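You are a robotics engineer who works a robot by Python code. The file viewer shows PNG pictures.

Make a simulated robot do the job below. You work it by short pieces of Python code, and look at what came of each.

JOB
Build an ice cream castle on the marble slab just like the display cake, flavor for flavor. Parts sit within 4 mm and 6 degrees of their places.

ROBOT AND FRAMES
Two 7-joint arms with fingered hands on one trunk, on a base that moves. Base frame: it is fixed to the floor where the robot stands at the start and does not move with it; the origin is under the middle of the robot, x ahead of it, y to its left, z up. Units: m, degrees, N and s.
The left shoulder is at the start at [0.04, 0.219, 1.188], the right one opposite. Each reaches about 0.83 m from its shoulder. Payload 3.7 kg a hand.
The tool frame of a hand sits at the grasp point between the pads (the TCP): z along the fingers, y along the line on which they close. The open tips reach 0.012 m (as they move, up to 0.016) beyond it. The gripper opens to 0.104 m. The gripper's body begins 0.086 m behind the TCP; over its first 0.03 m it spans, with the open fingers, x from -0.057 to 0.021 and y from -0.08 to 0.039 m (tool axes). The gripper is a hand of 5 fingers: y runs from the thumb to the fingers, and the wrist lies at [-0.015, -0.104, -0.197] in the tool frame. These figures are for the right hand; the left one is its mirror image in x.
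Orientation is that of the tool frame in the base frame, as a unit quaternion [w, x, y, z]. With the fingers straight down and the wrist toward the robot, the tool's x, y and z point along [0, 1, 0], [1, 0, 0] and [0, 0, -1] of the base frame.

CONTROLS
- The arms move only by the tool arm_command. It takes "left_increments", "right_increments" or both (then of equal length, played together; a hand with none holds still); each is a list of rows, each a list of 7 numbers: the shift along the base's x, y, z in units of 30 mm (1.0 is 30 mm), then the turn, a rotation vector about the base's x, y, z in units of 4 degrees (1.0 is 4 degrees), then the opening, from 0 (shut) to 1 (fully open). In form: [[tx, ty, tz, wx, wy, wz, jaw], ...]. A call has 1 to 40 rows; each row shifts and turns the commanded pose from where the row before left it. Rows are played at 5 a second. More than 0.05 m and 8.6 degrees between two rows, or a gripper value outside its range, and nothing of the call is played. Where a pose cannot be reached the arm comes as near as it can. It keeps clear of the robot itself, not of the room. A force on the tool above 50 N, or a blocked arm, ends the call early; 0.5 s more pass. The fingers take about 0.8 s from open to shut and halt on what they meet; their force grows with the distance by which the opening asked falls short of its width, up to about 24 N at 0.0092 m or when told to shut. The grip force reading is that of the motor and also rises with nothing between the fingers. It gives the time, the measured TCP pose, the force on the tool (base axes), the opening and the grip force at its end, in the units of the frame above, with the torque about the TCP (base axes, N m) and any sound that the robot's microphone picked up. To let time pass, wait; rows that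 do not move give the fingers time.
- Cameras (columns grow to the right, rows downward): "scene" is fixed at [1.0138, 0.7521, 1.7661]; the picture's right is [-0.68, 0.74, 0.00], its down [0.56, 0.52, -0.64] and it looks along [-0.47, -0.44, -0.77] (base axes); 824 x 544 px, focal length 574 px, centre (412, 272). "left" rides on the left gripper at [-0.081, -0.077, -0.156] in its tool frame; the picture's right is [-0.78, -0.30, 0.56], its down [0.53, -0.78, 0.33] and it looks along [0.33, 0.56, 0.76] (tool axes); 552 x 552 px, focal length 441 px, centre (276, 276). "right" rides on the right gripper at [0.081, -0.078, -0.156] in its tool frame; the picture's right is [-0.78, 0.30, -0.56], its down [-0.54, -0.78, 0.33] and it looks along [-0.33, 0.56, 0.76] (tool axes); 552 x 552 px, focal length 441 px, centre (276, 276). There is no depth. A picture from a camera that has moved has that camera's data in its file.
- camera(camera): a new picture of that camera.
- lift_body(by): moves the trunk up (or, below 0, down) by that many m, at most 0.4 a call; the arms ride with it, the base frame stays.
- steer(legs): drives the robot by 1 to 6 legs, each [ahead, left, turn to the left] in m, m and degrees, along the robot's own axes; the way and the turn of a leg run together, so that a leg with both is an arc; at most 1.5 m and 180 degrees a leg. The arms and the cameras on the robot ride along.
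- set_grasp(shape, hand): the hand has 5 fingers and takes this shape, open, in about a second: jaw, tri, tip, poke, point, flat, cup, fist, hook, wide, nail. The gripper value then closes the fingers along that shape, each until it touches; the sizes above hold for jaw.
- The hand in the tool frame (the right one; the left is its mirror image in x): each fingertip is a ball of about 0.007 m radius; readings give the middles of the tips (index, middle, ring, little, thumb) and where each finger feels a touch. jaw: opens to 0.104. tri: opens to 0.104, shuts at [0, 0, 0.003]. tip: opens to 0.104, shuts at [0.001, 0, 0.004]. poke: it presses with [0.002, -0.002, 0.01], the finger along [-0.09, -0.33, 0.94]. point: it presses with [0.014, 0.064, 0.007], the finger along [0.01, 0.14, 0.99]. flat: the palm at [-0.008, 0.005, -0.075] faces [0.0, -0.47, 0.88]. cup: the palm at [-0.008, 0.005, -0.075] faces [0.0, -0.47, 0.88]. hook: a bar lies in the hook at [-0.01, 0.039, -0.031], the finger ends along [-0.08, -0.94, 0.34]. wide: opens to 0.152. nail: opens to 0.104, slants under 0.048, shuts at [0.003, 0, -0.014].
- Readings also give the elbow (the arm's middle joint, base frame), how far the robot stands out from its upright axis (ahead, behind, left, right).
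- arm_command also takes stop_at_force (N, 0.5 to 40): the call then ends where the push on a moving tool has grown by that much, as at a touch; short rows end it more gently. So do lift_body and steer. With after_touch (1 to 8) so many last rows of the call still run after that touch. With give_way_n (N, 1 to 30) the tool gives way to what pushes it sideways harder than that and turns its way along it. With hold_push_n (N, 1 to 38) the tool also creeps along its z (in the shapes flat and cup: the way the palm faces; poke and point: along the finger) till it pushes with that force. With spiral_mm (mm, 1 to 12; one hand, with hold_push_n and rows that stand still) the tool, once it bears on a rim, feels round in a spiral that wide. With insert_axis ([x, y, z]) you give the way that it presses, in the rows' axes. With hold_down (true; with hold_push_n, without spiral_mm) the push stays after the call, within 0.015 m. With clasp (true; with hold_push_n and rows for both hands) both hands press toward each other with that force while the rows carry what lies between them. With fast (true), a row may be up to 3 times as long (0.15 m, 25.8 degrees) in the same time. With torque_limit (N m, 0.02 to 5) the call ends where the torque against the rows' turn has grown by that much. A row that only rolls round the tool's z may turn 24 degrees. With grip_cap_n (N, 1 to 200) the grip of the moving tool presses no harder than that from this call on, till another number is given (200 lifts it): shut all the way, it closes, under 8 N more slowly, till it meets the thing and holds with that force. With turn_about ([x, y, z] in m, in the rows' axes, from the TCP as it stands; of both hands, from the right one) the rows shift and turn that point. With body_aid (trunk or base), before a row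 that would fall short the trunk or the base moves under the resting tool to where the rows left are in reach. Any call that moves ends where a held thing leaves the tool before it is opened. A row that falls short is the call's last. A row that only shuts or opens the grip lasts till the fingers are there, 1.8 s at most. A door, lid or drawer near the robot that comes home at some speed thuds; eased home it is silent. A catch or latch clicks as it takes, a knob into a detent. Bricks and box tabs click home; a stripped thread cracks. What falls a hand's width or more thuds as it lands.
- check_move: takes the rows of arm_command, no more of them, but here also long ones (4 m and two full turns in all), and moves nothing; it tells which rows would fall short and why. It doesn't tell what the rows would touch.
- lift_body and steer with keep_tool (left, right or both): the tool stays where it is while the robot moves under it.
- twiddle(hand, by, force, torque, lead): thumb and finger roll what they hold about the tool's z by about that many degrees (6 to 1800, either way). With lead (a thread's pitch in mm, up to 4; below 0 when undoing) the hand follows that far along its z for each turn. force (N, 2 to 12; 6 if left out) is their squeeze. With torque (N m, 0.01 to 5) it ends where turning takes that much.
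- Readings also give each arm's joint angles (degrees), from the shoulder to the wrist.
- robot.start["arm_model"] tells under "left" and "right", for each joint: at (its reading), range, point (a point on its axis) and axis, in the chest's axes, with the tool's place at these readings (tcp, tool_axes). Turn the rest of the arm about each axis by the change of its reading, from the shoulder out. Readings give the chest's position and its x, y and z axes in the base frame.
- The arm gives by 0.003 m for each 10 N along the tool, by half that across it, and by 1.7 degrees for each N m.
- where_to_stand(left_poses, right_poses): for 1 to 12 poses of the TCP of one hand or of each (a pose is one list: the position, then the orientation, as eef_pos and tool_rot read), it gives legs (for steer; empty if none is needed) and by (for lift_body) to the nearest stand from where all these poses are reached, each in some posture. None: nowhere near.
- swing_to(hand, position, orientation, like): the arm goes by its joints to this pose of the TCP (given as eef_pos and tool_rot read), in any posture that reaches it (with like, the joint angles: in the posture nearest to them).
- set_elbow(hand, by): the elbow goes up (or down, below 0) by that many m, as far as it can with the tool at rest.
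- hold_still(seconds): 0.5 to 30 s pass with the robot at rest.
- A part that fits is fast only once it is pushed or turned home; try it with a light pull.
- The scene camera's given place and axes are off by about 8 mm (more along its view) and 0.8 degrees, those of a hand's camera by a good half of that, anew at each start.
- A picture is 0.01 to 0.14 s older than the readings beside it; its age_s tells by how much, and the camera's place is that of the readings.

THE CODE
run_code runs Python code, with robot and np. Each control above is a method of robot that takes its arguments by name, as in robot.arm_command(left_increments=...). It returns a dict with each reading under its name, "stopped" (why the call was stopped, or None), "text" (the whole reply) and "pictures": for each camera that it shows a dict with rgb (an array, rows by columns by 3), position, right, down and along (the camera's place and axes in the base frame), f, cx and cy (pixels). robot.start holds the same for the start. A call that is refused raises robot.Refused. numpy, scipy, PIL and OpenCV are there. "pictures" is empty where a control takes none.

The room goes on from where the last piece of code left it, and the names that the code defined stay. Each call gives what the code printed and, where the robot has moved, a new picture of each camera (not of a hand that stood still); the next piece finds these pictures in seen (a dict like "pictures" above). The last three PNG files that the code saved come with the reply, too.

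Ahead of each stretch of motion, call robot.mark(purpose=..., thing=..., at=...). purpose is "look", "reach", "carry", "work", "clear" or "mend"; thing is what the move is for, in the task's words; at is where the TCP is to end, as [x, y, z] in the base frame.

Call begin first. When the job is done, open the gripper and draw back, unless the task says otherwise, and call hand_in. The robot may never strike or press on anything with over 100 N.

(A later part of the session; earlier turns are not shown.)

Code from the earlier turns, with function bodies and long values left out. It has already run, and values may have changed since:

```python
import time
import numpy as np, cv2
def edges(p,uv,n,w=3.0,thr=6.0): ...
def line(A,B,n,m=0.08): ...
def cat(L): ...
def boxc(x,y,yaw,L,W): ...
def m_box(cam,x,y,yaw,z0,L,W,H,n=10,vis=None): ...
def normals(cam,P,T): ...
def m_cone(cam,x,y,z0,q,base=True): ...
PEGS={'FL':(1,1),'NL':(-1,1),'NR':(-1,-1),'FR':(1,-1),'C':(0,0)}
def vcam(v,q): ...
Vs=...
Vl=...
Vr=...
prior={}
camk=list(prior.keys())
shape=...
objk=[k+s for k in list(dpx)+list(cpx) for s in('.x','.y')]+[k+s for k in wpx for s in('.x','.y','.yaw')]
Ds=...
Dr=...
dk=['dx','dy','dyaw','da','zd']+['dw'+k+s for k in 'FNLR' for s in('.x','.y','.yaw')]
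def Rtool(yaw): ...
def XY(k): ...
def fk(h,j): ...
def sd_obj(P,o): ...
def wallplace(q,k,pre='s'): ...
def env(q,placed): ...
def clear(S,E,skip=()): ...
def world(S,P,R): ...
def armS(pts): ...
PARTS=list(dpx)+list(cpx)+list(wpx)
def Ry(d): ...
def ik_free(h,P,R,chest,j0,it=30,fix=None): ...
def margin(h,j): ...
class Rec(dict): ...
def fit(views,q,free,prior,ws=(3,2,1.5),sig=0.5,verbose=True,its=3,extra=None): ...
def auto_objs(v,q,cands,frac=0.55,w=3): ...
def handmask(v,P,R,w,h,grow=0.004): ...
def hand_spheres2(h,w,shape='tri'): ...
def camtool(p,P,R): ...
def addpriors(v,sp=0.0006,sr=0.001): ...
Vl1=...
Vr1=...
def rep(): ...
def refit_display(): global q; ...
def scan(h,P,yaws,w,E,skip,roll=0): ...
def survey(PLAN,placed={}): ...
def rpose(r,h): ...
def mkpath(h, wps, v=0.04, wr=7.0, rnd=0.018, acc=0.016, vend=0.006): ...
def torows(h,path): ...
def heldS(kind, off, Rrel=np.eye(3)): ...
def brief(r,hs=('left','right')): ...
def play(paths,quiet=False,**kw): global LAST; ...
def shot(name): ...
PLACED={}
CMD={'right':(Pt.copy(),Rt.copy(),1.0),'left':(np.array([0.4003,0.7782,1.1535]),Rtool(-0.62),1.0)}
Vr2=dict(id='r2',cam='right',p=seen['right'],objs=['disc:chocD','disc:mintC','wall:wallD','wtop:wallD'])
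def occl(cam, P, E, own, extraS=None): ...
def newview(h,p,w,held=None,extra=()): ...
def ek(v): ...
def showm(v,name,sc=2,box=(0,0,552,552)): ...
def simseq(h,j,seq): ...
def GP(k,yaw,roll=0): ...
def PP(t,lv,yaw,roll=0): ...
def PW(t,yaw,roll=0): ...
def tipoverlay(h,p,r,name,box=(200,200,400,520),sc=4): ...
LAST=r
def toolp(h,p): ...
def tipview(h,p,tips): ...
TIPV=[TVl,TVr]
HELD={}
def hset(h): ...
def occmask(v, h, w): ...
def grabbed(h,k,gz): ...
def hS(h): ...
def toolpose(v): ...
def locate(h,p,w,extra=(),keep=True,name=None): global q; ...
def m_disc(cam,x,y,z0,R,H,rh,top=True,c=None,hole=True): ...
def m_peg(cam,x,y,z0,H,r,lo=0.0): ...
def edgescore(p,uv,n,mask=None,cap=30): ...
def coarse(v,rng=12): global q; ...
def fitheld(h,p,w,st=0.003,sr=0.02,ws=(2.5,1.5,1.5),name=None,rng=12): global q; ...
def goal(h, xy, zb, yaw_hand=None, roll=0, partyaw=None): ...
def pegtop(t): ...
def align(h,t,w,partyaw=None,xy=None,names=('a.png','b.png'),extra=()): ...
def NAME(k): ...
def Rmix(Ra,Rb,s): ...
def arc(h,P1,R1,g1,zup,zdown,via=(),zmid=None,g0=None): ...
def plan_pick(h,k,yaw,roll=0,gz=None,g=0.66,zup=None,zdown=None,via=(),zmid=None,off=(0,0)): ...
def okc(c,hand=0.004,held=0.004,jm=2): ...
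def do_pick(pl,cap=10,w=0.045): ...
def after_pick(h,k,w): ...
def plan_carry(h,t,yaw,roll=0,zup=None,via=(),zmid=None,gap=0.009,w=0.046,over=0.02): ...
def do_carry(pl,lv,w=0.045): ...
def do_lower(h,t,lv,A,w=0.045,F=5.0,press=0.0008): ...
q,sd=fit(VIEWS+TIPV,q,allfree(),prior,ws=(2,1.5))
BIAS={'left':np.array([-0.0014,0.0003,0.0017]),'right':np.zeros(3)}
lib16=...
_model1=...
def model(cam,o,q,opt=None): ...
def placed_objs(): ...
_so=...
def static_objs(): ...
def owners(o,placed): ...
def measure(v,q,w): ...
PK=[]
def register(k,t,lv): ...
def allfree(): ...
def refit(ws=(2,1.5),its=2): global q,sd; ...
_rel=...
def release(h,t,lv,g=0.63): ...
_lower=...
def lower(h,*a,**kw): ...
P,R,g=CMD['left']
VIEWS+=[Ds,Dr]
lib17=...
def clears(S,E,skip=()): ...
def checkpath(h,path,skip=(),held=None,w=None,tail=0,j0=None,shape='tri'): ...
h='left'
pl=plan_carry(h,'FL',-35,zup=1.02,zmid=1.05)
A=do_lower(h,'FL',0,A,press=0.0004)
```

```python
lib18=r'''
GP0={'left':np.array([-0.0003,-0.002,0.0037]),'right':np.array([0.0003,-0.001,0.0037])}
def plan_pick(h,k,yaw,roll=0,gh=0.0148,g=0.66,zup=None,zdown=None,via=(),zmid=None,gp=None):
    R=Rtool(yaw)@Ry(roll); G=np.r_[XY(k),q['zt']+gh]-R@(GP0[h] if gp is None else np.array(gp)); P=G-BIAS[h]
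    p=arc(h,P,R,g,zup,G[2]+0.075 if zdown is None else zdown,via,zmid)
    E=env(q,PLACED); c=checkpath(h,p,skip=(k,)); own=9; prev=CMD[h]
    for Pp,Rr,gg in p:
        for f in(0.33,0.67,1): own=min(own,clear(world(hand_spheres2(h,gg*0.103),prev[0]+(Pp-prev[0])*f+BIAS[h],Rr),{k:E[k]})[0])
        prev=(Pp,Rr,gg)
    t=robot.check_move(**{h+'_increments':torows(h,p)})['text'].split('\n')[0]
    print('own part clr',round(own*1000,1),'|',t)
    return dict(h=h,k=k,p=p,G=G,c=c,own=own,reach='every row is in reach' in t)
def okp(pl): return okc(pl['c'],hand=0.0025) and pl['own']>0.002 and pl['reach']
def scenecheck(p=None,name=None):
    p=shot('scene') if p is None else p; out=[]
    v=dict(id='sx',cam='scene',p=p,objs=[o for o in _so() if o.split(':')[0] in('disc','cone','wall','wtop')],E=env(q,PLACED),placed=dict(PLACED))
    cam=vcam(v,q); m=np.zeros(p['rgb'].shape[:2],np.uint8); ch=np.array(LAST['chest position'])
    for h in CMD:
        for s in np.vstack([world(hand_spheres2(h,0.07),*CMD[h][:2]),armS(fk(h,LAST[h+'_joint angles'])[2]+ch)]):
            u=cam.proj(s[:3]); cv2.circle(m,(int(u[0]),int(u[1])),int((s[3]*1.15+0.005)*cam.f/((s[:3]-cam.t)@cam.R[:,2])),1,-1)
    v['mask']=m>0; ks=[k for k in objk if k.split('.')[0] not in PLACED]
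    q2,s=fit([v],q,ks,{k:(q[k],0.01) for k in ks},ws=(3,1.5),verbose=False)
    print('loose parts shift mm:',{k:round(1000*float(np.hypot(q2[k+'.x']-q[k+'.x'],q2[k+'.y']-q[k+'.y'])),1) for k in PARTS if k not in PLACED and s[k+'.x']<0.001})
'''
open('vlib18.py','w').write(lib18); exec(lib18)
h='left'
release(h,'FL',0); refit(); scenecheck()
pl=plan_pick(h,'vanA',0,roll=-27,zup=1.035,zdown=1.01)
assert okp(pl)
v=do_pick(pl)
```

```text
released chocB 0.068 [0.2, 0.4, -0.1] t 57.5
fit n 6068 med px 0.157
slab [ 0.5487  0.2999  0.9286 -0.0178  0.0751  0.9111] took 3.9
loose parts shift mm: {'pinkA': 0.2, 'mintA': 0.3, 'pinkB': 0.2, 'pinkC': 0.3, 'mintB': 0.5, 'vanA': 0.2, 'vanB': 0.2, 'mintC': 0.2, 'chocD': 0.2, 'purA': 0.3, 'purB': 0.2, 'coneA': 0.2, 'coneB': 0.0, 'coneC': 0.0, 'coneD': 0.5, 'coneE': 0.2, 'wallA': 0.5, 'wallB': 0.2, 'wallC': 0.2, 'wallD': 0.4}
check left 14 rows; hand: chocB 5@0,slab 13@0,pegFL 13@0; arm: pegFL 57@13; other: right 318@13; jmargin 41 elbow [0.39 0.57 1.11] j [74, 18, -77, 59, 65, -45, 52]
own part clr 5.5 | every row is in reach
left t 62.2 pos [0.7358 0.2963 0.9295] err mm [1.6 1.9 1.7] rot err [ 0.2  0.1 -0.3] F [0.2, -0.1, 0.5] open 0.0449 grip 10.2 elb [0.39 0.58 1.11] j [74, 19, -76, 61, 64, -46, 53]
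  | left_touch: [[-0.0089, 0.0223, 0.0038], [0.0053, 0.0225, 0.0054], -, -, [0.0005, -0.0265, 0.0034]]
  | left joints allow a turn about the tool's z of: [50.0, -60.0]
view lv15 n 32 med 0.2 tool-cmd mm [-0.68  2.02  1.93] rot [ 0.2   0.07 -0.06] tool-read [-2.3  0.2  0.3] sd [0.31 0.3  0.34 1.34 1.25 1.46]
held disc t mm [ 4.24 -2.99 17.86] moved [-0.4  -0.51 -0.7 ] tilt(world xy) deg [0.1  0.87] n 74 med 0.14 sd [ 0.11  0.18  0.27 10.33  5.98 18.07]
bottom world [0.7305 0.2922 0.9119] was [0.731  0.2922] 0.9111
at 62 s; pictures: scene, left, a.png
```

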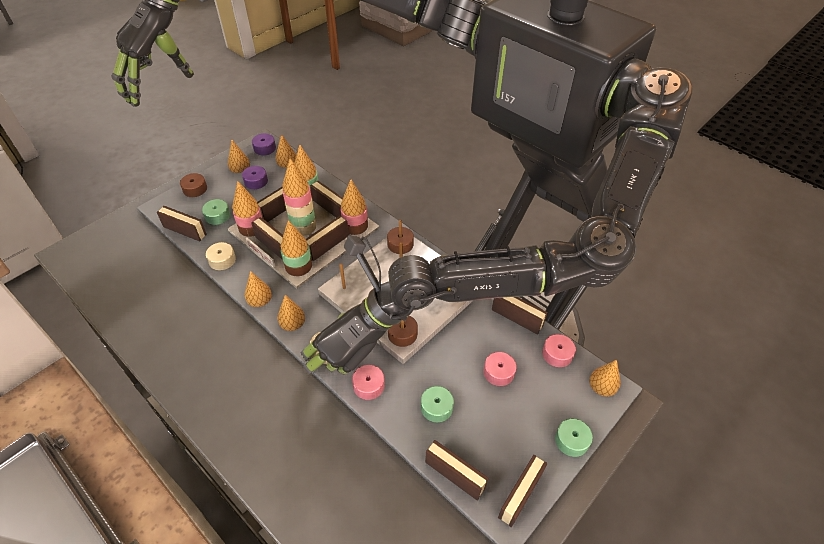

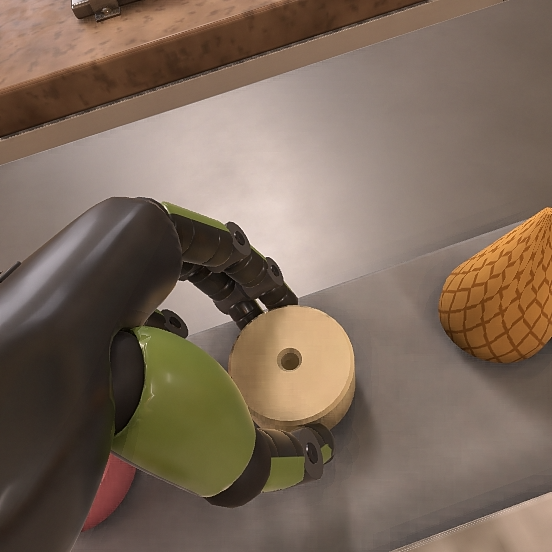

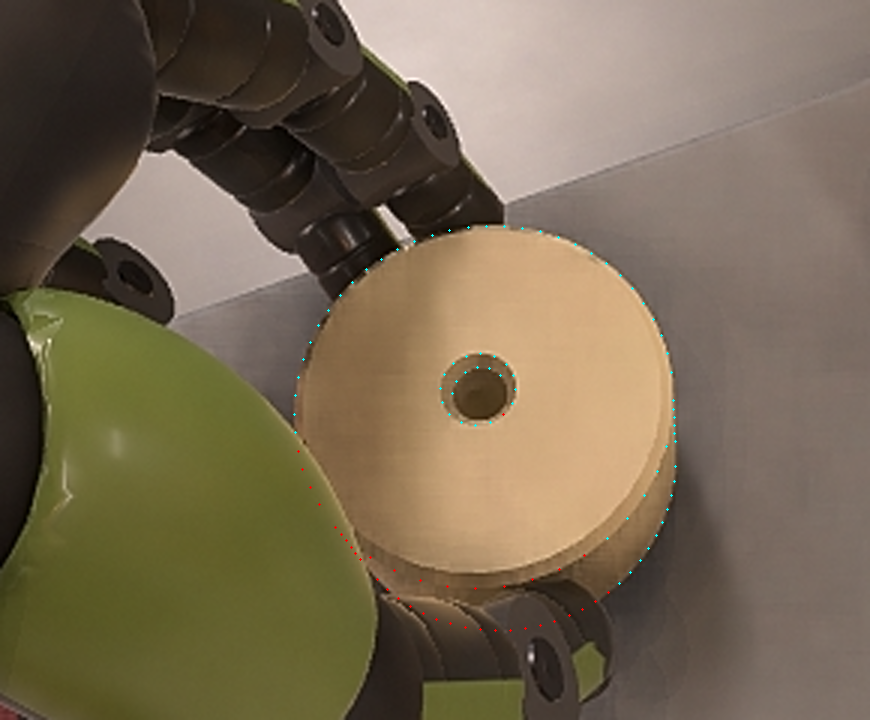

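```python
h='left'
pl=plan_carry(h,'C',0,roll=-27,zup=1.04,via=[(0.64,0.297,1.092)],over=0.016)
assert okc(pl['c'])
Pe,Re,_=pl['p'][-1]
print('at the bottom',sorted((round(1000*d),k) for k,d in clears(world(hand_spheres2(h,0.066),Pe+BIAS[h]-[0,0,0.1295],Re),env(q,PLACED)).items())[:4])
A=do_carry(pl,0)
```

```text
check left 11 rows; hand: pinkA 16@0,pegC 27@10,slab 35@0; arm: pegFL 69@0; held: pegC 11@10,coneA 46@0; other: right 318@0; jmargin 30 elbow [0.35 0.67 1.17] j [85, 39, -73, 114, 61, -72, 85]
at the bottom [(3, 'slab'), (23, 'chocB'), (25, 'pegC'), (35, 'pegFL')]
left t 64.7 pos [0.5516 0.3042 1.0738] err mm [-1.   1.1 -0.8] rot err [-0.3  0.4  0. ] F [0.1, -0.2, 0.0] open 0.0423 grip 10.0 elb [0.35 0.67 1.18] j [87, 40, -74, 114, 62, -72, 86]
  | left_touch: [[-0.0078, 0.0222, 0.0044], [0.0072, 0.0221, 0.0056], -, -, [0.0002, -0.0285, 0.0023]]
  | left joints allow a turn about the tool's z of: [210.0, -120.0]
held disc t mm [ 4.21 -3.12 18.26] moved [-0.03 -0.13  0.4 ] tilt(world xy) deg [0.2  0.51] n 75 med 0.14 sd [ 0.12  0.17  0.25 10.17  5.95 18.17]
view lv16 n 305 med 0.22 tool-cmd mm [-1.54  1.78 -0.21] rot [-0.18  0.26  0.12] tool-read [-0.6  0.7  0.6] sd [0.21 0.22 0.2  0.68 0.69 0.32]
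bottom [0.5479 0.3006 1.0562] off mm [-0.82  0.64] tilt [0.46 0.69] yaw 0.11
at 65 s; pictures: scene, left, a.png, b.png
```

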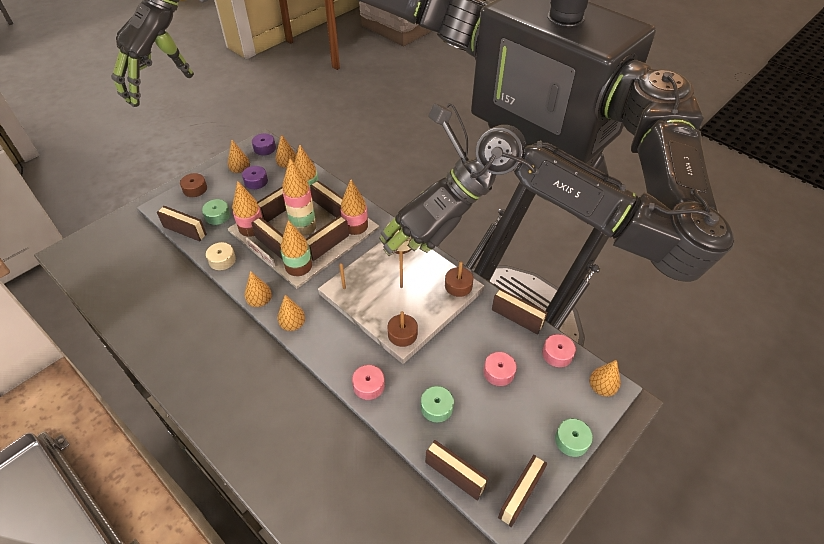

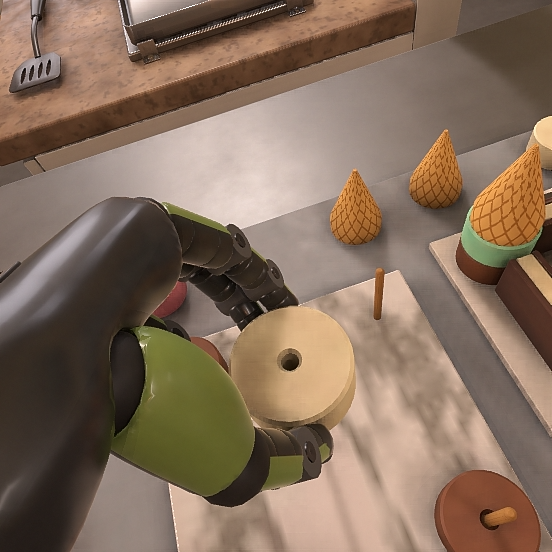

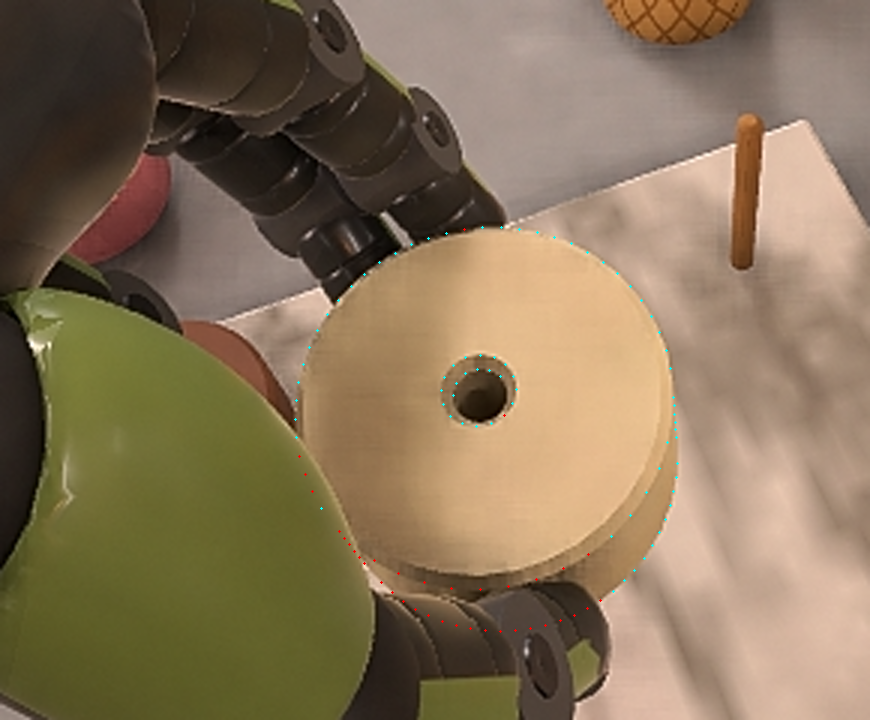

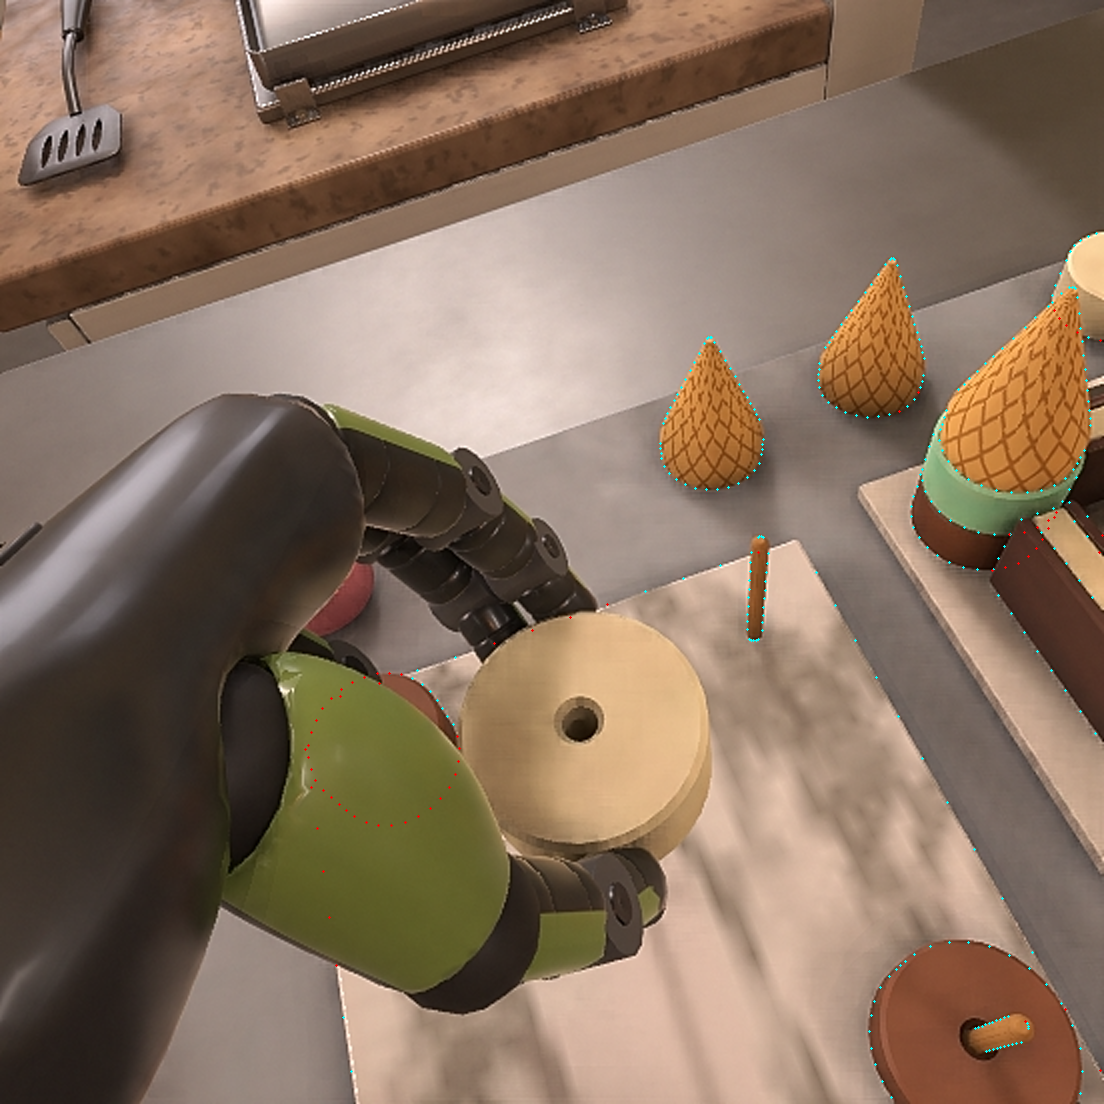

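```python
A=do_lower(h,'C',0,A,press=0.0012)
```

```text
left t 69.2 pos [0.5525 0.3034 0.9936] err mm [-0.7  1.2 47.7] rot err [ 0.3  0.4 -0.1] F [0.1, 1.7, -1.4] open 0.0412 grip 10.0 elb [0.35 0.68 1.14] j [77, 40, -79, 115, 50, -66, 88]
STOPPED stopped in row 20 (left hand): the force on the tool changed by as much as was asked; the commanded pose now lies on the row's line, as far along as the tool got
  | left_touch: [[-0.0091, 0.0217, 0.0034], [0.0078, 0.021, 0.0047], -, -, [0.0, -0.0277, 0.003]]
  | left joints allow a turn about the tool's z of: [40.0, -110.0]
  | stopped in row 20 (left hand): the force on the tool changed by as much as was asked; the commanded pose now lies on the row's line, as far along as the tool got
held disc t mm [ 4.38 -3.41 18.28] moved [ 0.17 -0.29  0.03] tilt(world xy) deg [-0.58  0.12] n 64 med 0.17 sd [ 0.12  0.18  0.28 10.13  5.93 18.23]
view lv17 n 240 med 0.22 tool-cmd mm [-1.86  0.89  1.45] rot [0.18 0.46 0.13] tool-read [-1.1 -0.3  0.7] sd [0.17 0.17 0.19 0.72 0.72 0.27]
bottom [0.548  0.2993 0.9759] off mm [-0.68 -0.63] tilt [-0.11 -0.06] yaw 0.12
gap under part mm 47.29
at 69 s; pictures: scene, left, a.png, b.png
```

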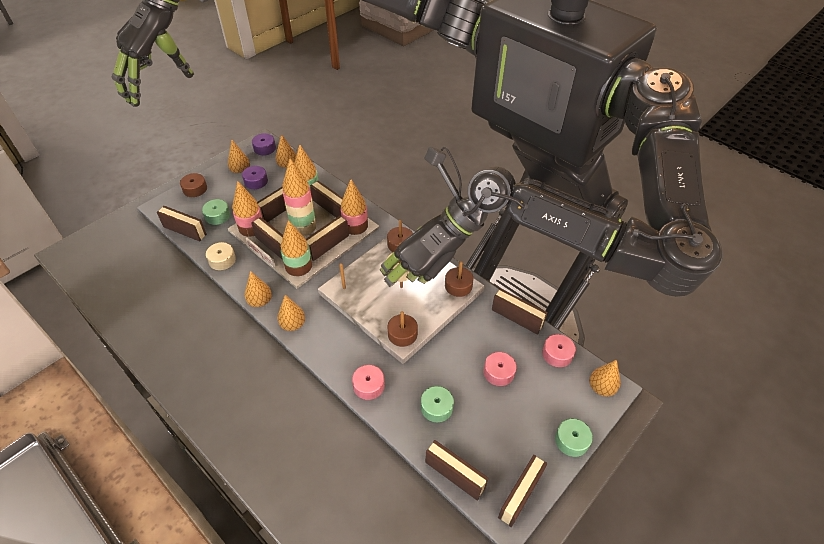

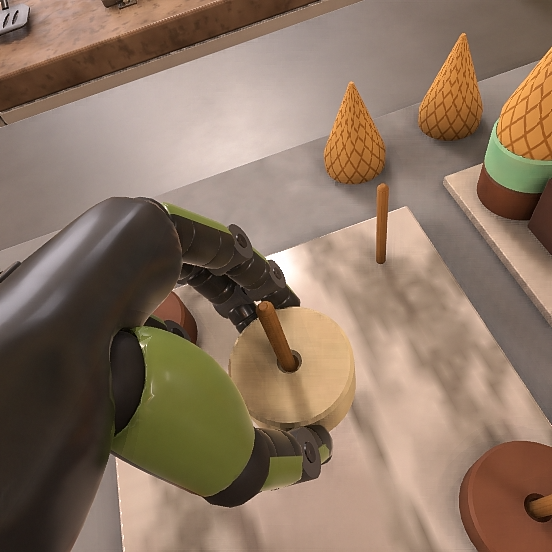

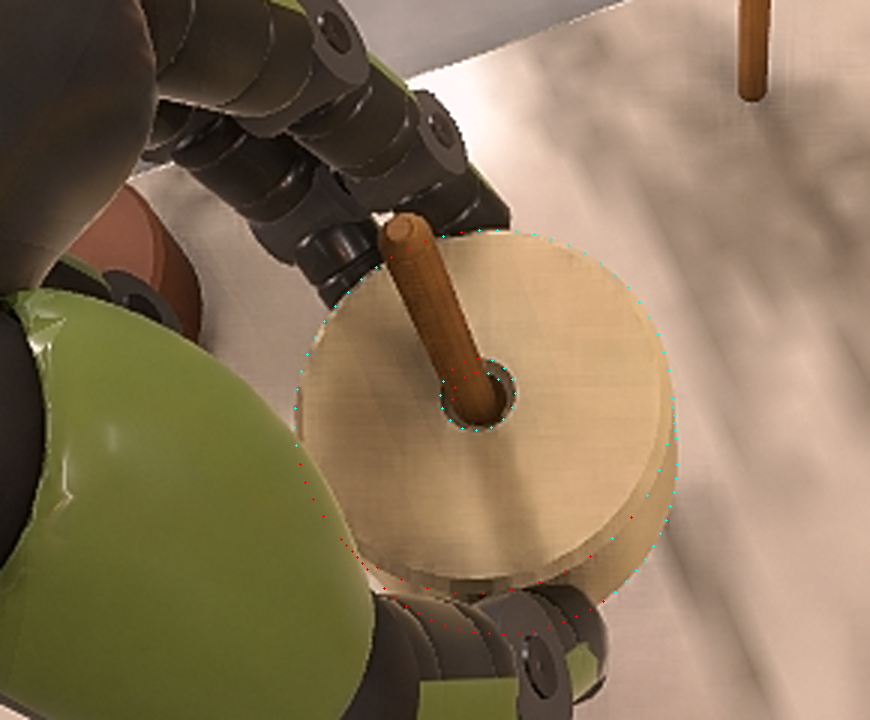

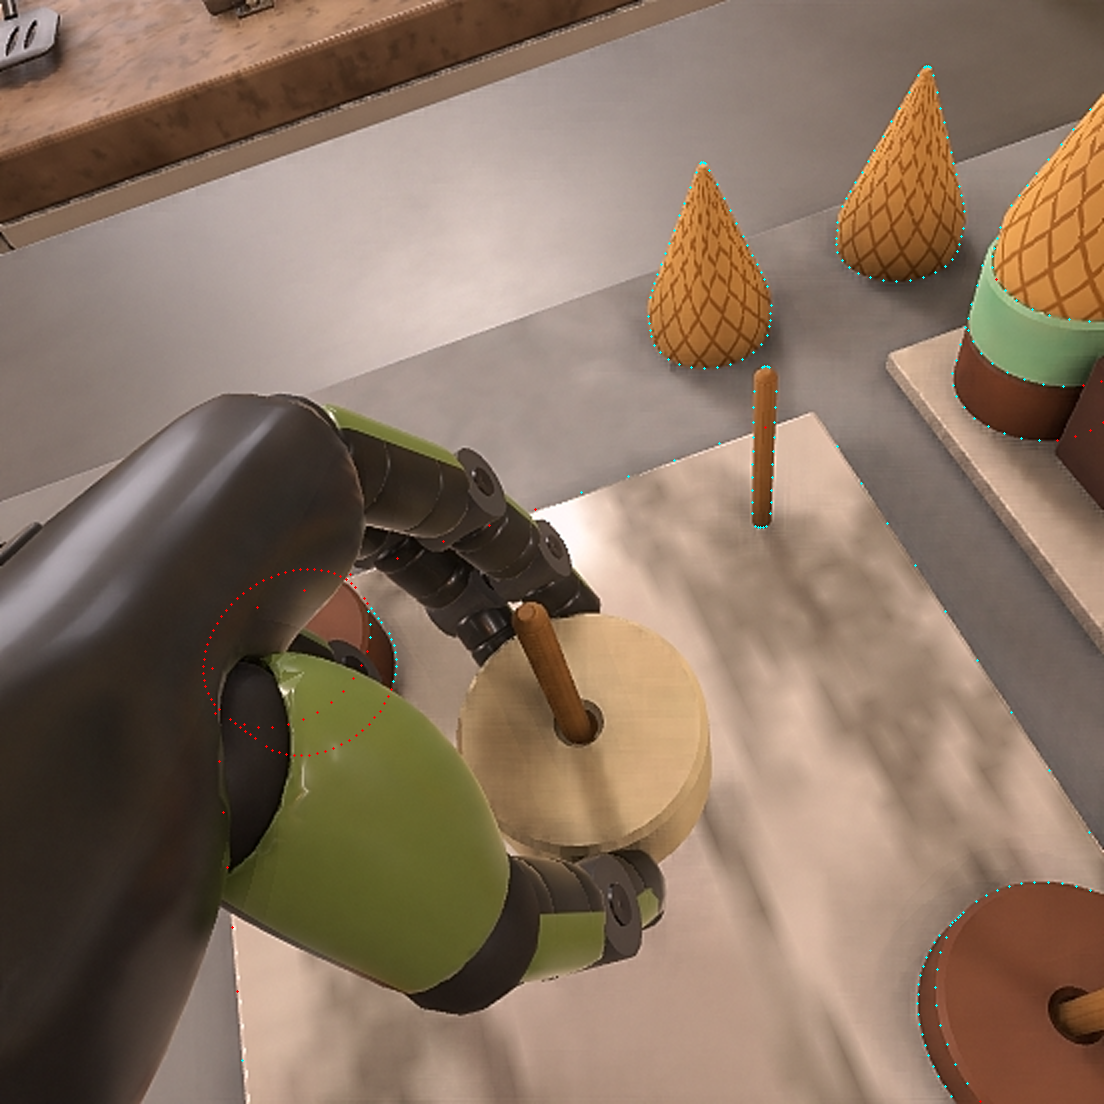

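```python
b,Rw=A[:2]
r=lower(h,b,Rw,XY('C')+[0.0003,0.0005],q['zs']-0.0006,b[2]-0.02,F=7,tiltfix=False)
A=align(h,'C',0.043); print('gap',A[0][2]-q['zs'])
```

```text
left t 71.9 pos [0.5532 0.304  0.9473] err mm [-1.   0.6  2.4] rot err [ 0.1  0.4 -0.1] F [0.6, 0.0, 2.3] open 0.0427 grip 10.5 elb [0.34 0.68 1.11] j [71, 40, -81, 114, 43, -62, 89]
  | left_touch: [[-0.0081, 0.0216, 0.004], [0.0075, 0.0221, 0.0035], -, -, [-0.001, -0.0276, 0.0027]]
  | left joints allow a turn about the tool's z of: [40.0, -110.0]
held disc t mm [ 3.43 -3.56 17.79] moved [-0.96 -0.15 -0.49] tilt(world xy) deg [-0.26 -0.03] n 66 med 0.08 sd [ 0.11  0.17  0.26  9.92  5.72 18.22]
view lv18 n 230 med 0.23 tool-cmd mm [-2.14  1.27  2.51] rot [0.11 0.41 0.13] tool-read [-1.1  0.6  0.1] sd [0.13 0.11 0.18 0.49 0.7  0.25]
bottom [0.5486 0.3001 0.9299] off mm [-0.11  0.2 ] tilt [ 0.16 -0.14] yaw 0.13
gap 0.0013053259028696917
at 72 s; pictures: scene, left, a.png, b.png
```

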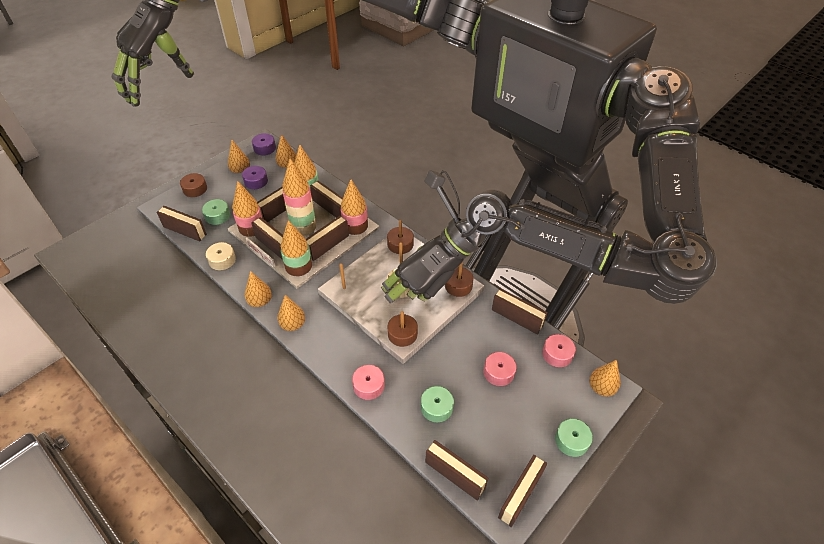

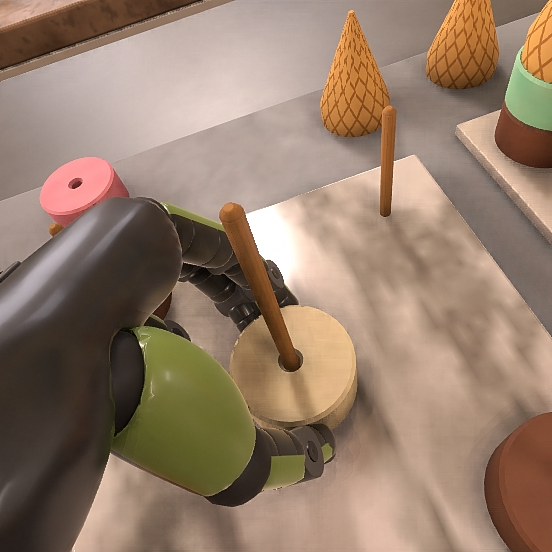

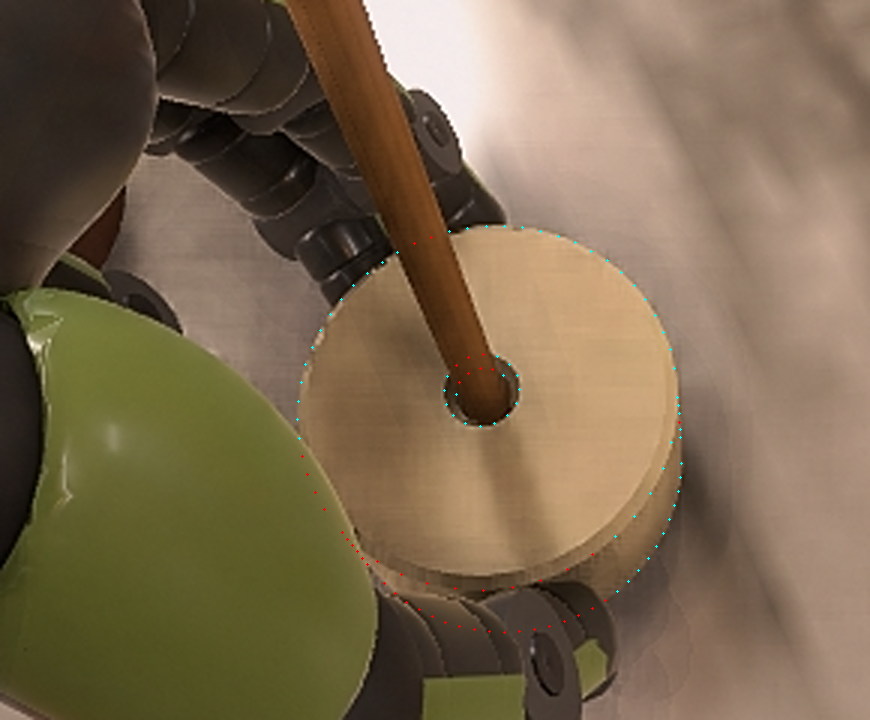

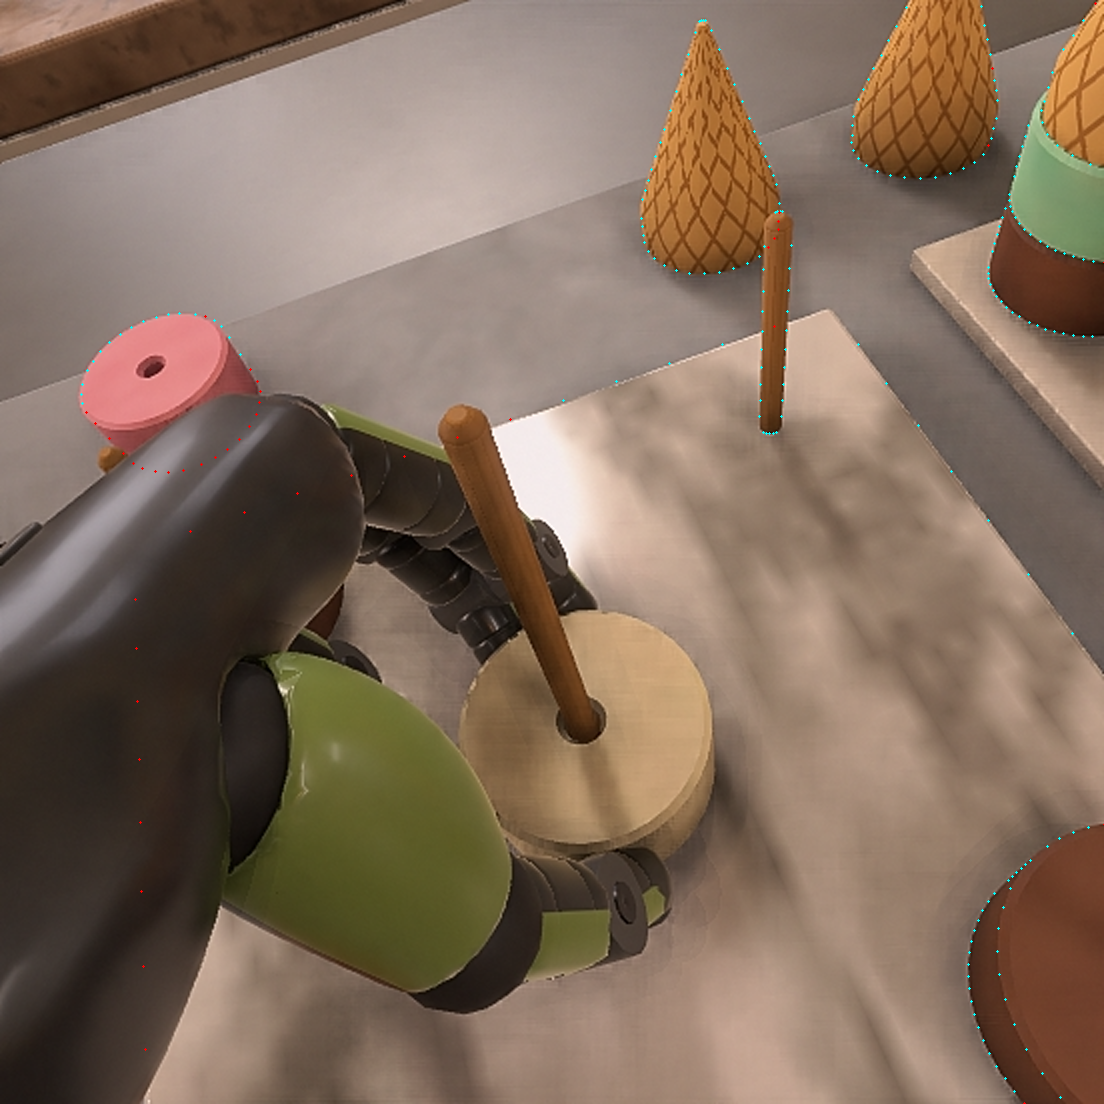

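```python
h='left'
BIAS[h]=np.array([-0.0015,0.0012,0.0017])
release(h,'C',0); refit()
pl=plan_pick(h,'mintA',0,roll=-20,zup=1.01,via=[(0.56,0.36,1.05)],zdown=1.005)
assert okp(pl)
v=do_pick(pl)
pl=plan_carry(h,'C',0,roll=-20,zup=1.03,via=[(0.60,0.38,1.092)],over=0.016)
assert okc(pl['c'])
Pe,Re,_=pl['p'][-1]
print('at the bottom',sorted((round(1000*d),k) for k,d in clears(world(hand_spheres2(h,0.066),Pe+BIAS[h]-[0,0,0.1035],Re),env(q,PLACED)).items())[:4])
A=do_carry(pl,1)
```

```text
released vanA 0.0679 [0.0, -0.1, 0.8] t 73.2
fit n 6879 med px 0.16
slab [ 0.5486  0.3002  0.9285 -0.0183  0.0751  0.9111] took 4.3
check left 13 rows; hand: vanA 2@0,slab 8@0,wallB 14@12; arm: pegNL 90@0; other: right 318@0; jmargin 29 elbow [0.32 0.71 1.13] j [73, 47, -77, 77, 75, -46, 37]
own part clr 5.5 | every row is in reach
Traceback (most recent call last):
  File "code39", line 6, in <module>
    assert okp(pl)
           ~~~^^^^
AssertionError
at 73 s; pictures: scene, left
```

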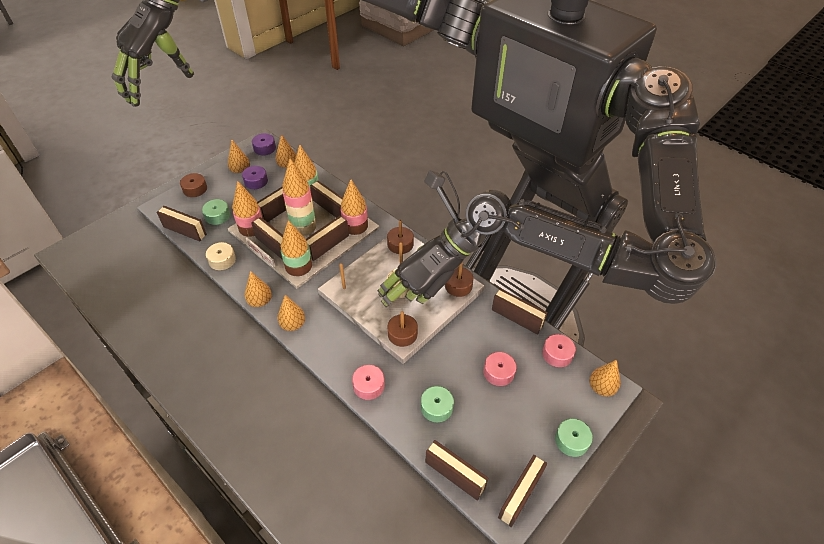

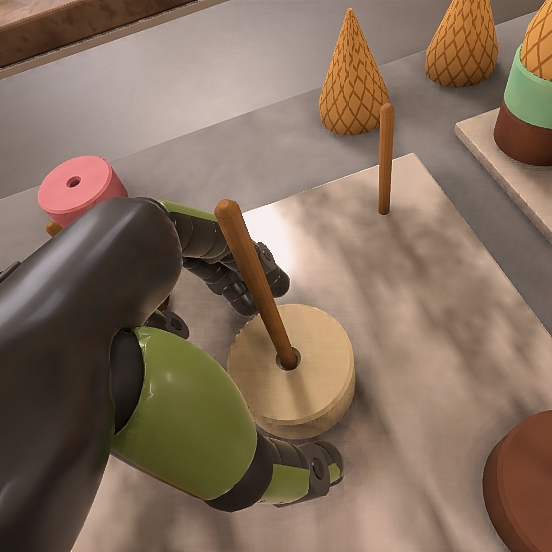

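```python
def okp(pl):
    b=pl['c'][0]['hand']
    return okc(pl['c'],hand=0.001 if b[2]==0 else 0.003) and pl['own']>0.002 and pl['reach']
assert okp(pl)
v=do_pick(pl)
pl=plan_carry(h,'C',0,roll=-20,zup=1.03,via=[(0.60,0.38,1.092)],over=0.016)
assert okc(pl['c'])
Pe,Re,_=pl['p'][-1]
print('at the bottom',sorted((round(1000*d),k) for k,d in clears(world(hand_spheres2(h,0.066),Pe+BIAS[h]-[0,0,0.1035],Re),env(q,PLACED)).items())[:4])
A=do_carry(pl,1)
```

```text
left t 78.4 pos [0.6851 0.5015 0.9288] err mm [-0.1 -2.   1.2] rot err [-0.2  0.   0.2] F [0.0, -0.5, 0.4] open 0.0429 grip 10.4 elb [0.31 0.71 1.13] j [72, 48, -76, 78, 73, -47, 39]
  | left_touch: [[-0.007, 0.0226, 0.0043], [0.0066, 0.022, 0.0041], -, -, [0.001, -0.0284, 0.0033]]
  | left joints allow a turn about the tool's z of: [70.0, -100.0]
view lv19 n 111 med 0.14 tool-cmd mm [-0.07 -0.84  0.69] rot [-0.04  0.02  0.23] tool-read [ 0.1  1.1 -0.5] sd [0.26 0.28 0.26 1.29 1.26 1.44]
held disc t mm [ 5.44 -3.   16.15] moved [-0.91  0.42  0.2 ] tilt(world xy) deg [ 0.5  -0.18] n 70 med 0.17 sd [ 0.12  0.21  0.31  9.07  5.6  18.91]
bottom world [0.6821 0.5022 0.9112] was [0.6817 0.5031] 0.9111
check left 12 rows; hand: wallB 18@0,pegC 26@11,pinkB 56@0; arm: coneE 101@0; held: pegC 11@11,wallB 48@0; other: right 318@0; jmargin 32 elbow [0.36 0.66 1.19] j [89, 35, -77, 112, 61, -76, 85]
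at the bottom [(11, 'vanA'), (18, 'pegC'), (29, 'slab'), (41, 'chocB')]
left t 81.8 pos [0.5512 0.3013 1.076 ] err mm [-1.1  0.8  2. ] rot err [-0.   0.5  0.2] F [0.4, -0.3, -0.1] open 0.0427 grip 9.8 elb [0.36 0.66 1.19] j [91, 36, -77, 113, 62, -77, 85]
  | left_touch: [[-0.0077, 0.0217, 0.0042], [0.0066, 0.0221, 0.0039], -, -, [0.0013, -0.0281, 0.0027]]
  | left joints allow a turn about the tool's z of: [210.0, -120.0]
held disc t mm [ 5.36 -3.03 16.09] moved [-0.08 -0.03 -0.07] tilt(world xy) deg [0.05 0.04] n 71 med 0.18 sd [ 0.12  0.21  0.28  8.9   5.14 18.88]
view lv20 n 335 med 0.19 tool-cmd mm [-1.73  0.59  0.73] rot [0.11 0.4  0.2 ] tool-read [-0.6 -0.2 -1.3] sd [0.21 0.22 0.2  0.73 0.71 0.26]
bottom [0.5476 0.3006 1.0578] off mm [-1.08  0.38] tilt [ 0.45 -0.06] yaw 0.2
at 82 s; pictures: scene, left, a.png, b.png
```

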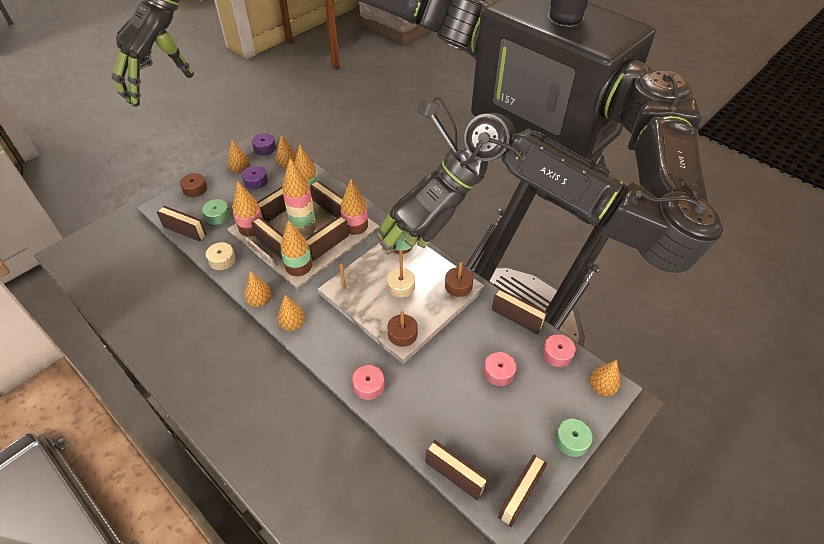

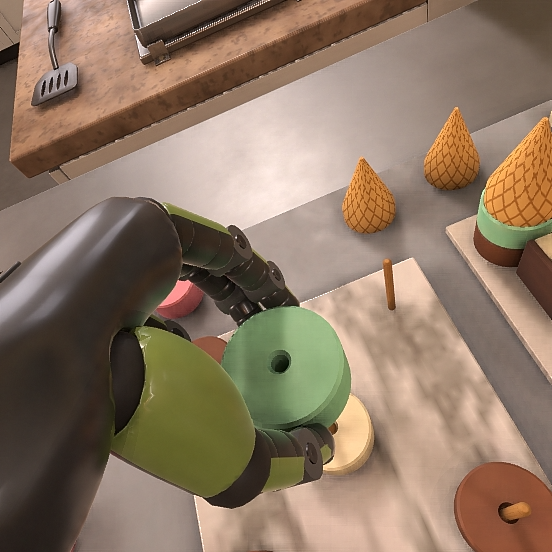

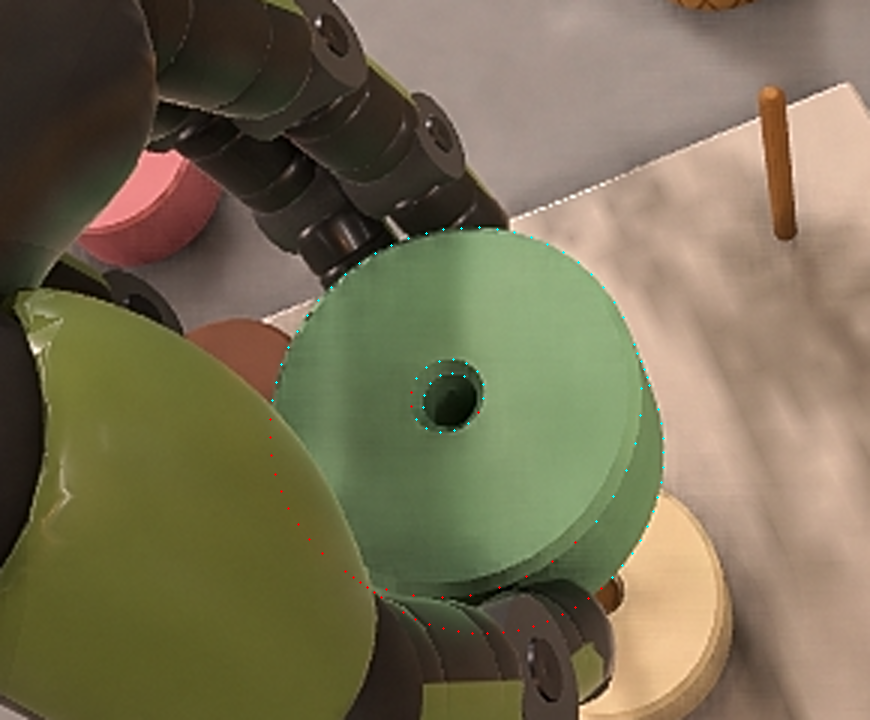

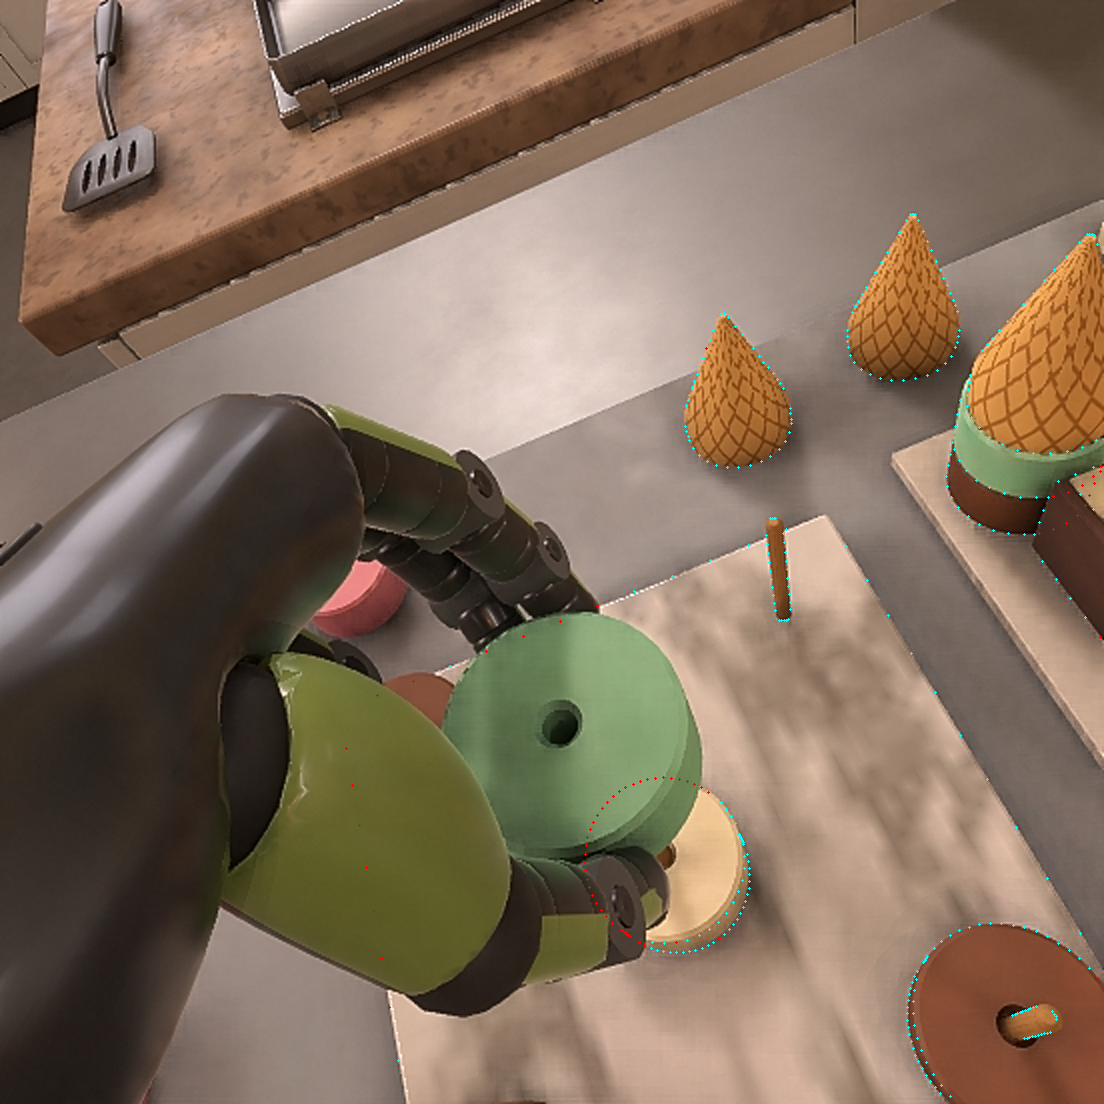

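```python
def do_lower(h,t,lv,A,w=0.044,F=7.0,press=0.0005,ff=(0,0)):
    b,Rw=A[:2]; zb=q['zs']+lv*q['H']
    assert np.linalg.norm(b[:2]-XY(t))<0.006 and np.linalg.norm(Rw[:2,2])<0.06, 'alignment odd'
    r=lower(h,b,Rw,XY(t)+ff,zb-press,pegtop(t),F=F)
    A=align(h,t,w); print('gap under part mm',round((A[0][2]-zb)*1000,2)); return A
A=do_lower(h,'C',1,A,ff=(0.0003,0.0005))
```

```text
left t 87.0 pos [0.5521 0.3011 0.9715] err mm [-1.4  0.4  1.3] rot err [0.1 0.2 0.1] F [-1.5, 0.5, 3.7] open 0.0426 grip 10.0 elb [0.36 0.67 1.14] j [79, 37, -83, 114, 47, -69, 89]
  | left_touch: [[-0.0064, 0.0209, 0.0047], [0.0064, 0.0218, 0.0038], -, -, [0.0006, -0.0287, 0.0033]]
  | left joints allow a turn about the tool's z of: [50.0, -110.0]
held disc t mm [ 5.16 -3.28 15.69] moved [-0.2  -0.25 -0.4 ] tilt(world xy) deg [-0.34  0.21] n 64 med 0.1 sd [ 0.12  0.2   0.28  8.9   5.07 18.89]
view lv21 n 225 med 0.15 tool-cmd mm [-1.34  0.38  1.82] rot [0.16 0.2  0.16] tool-read [ 0.1 -0.   0.5] sd [0.14 0.14 0.18 0.68 0.72 0.22]
bottom [0.5491 0.3005 0.9554] off mm [0.49 0.26] tilt [-0.14  0.05] yaw 0.16
gap under part mm 1.02
at 87 s; pictures: scene, left, a.png, b.png
```

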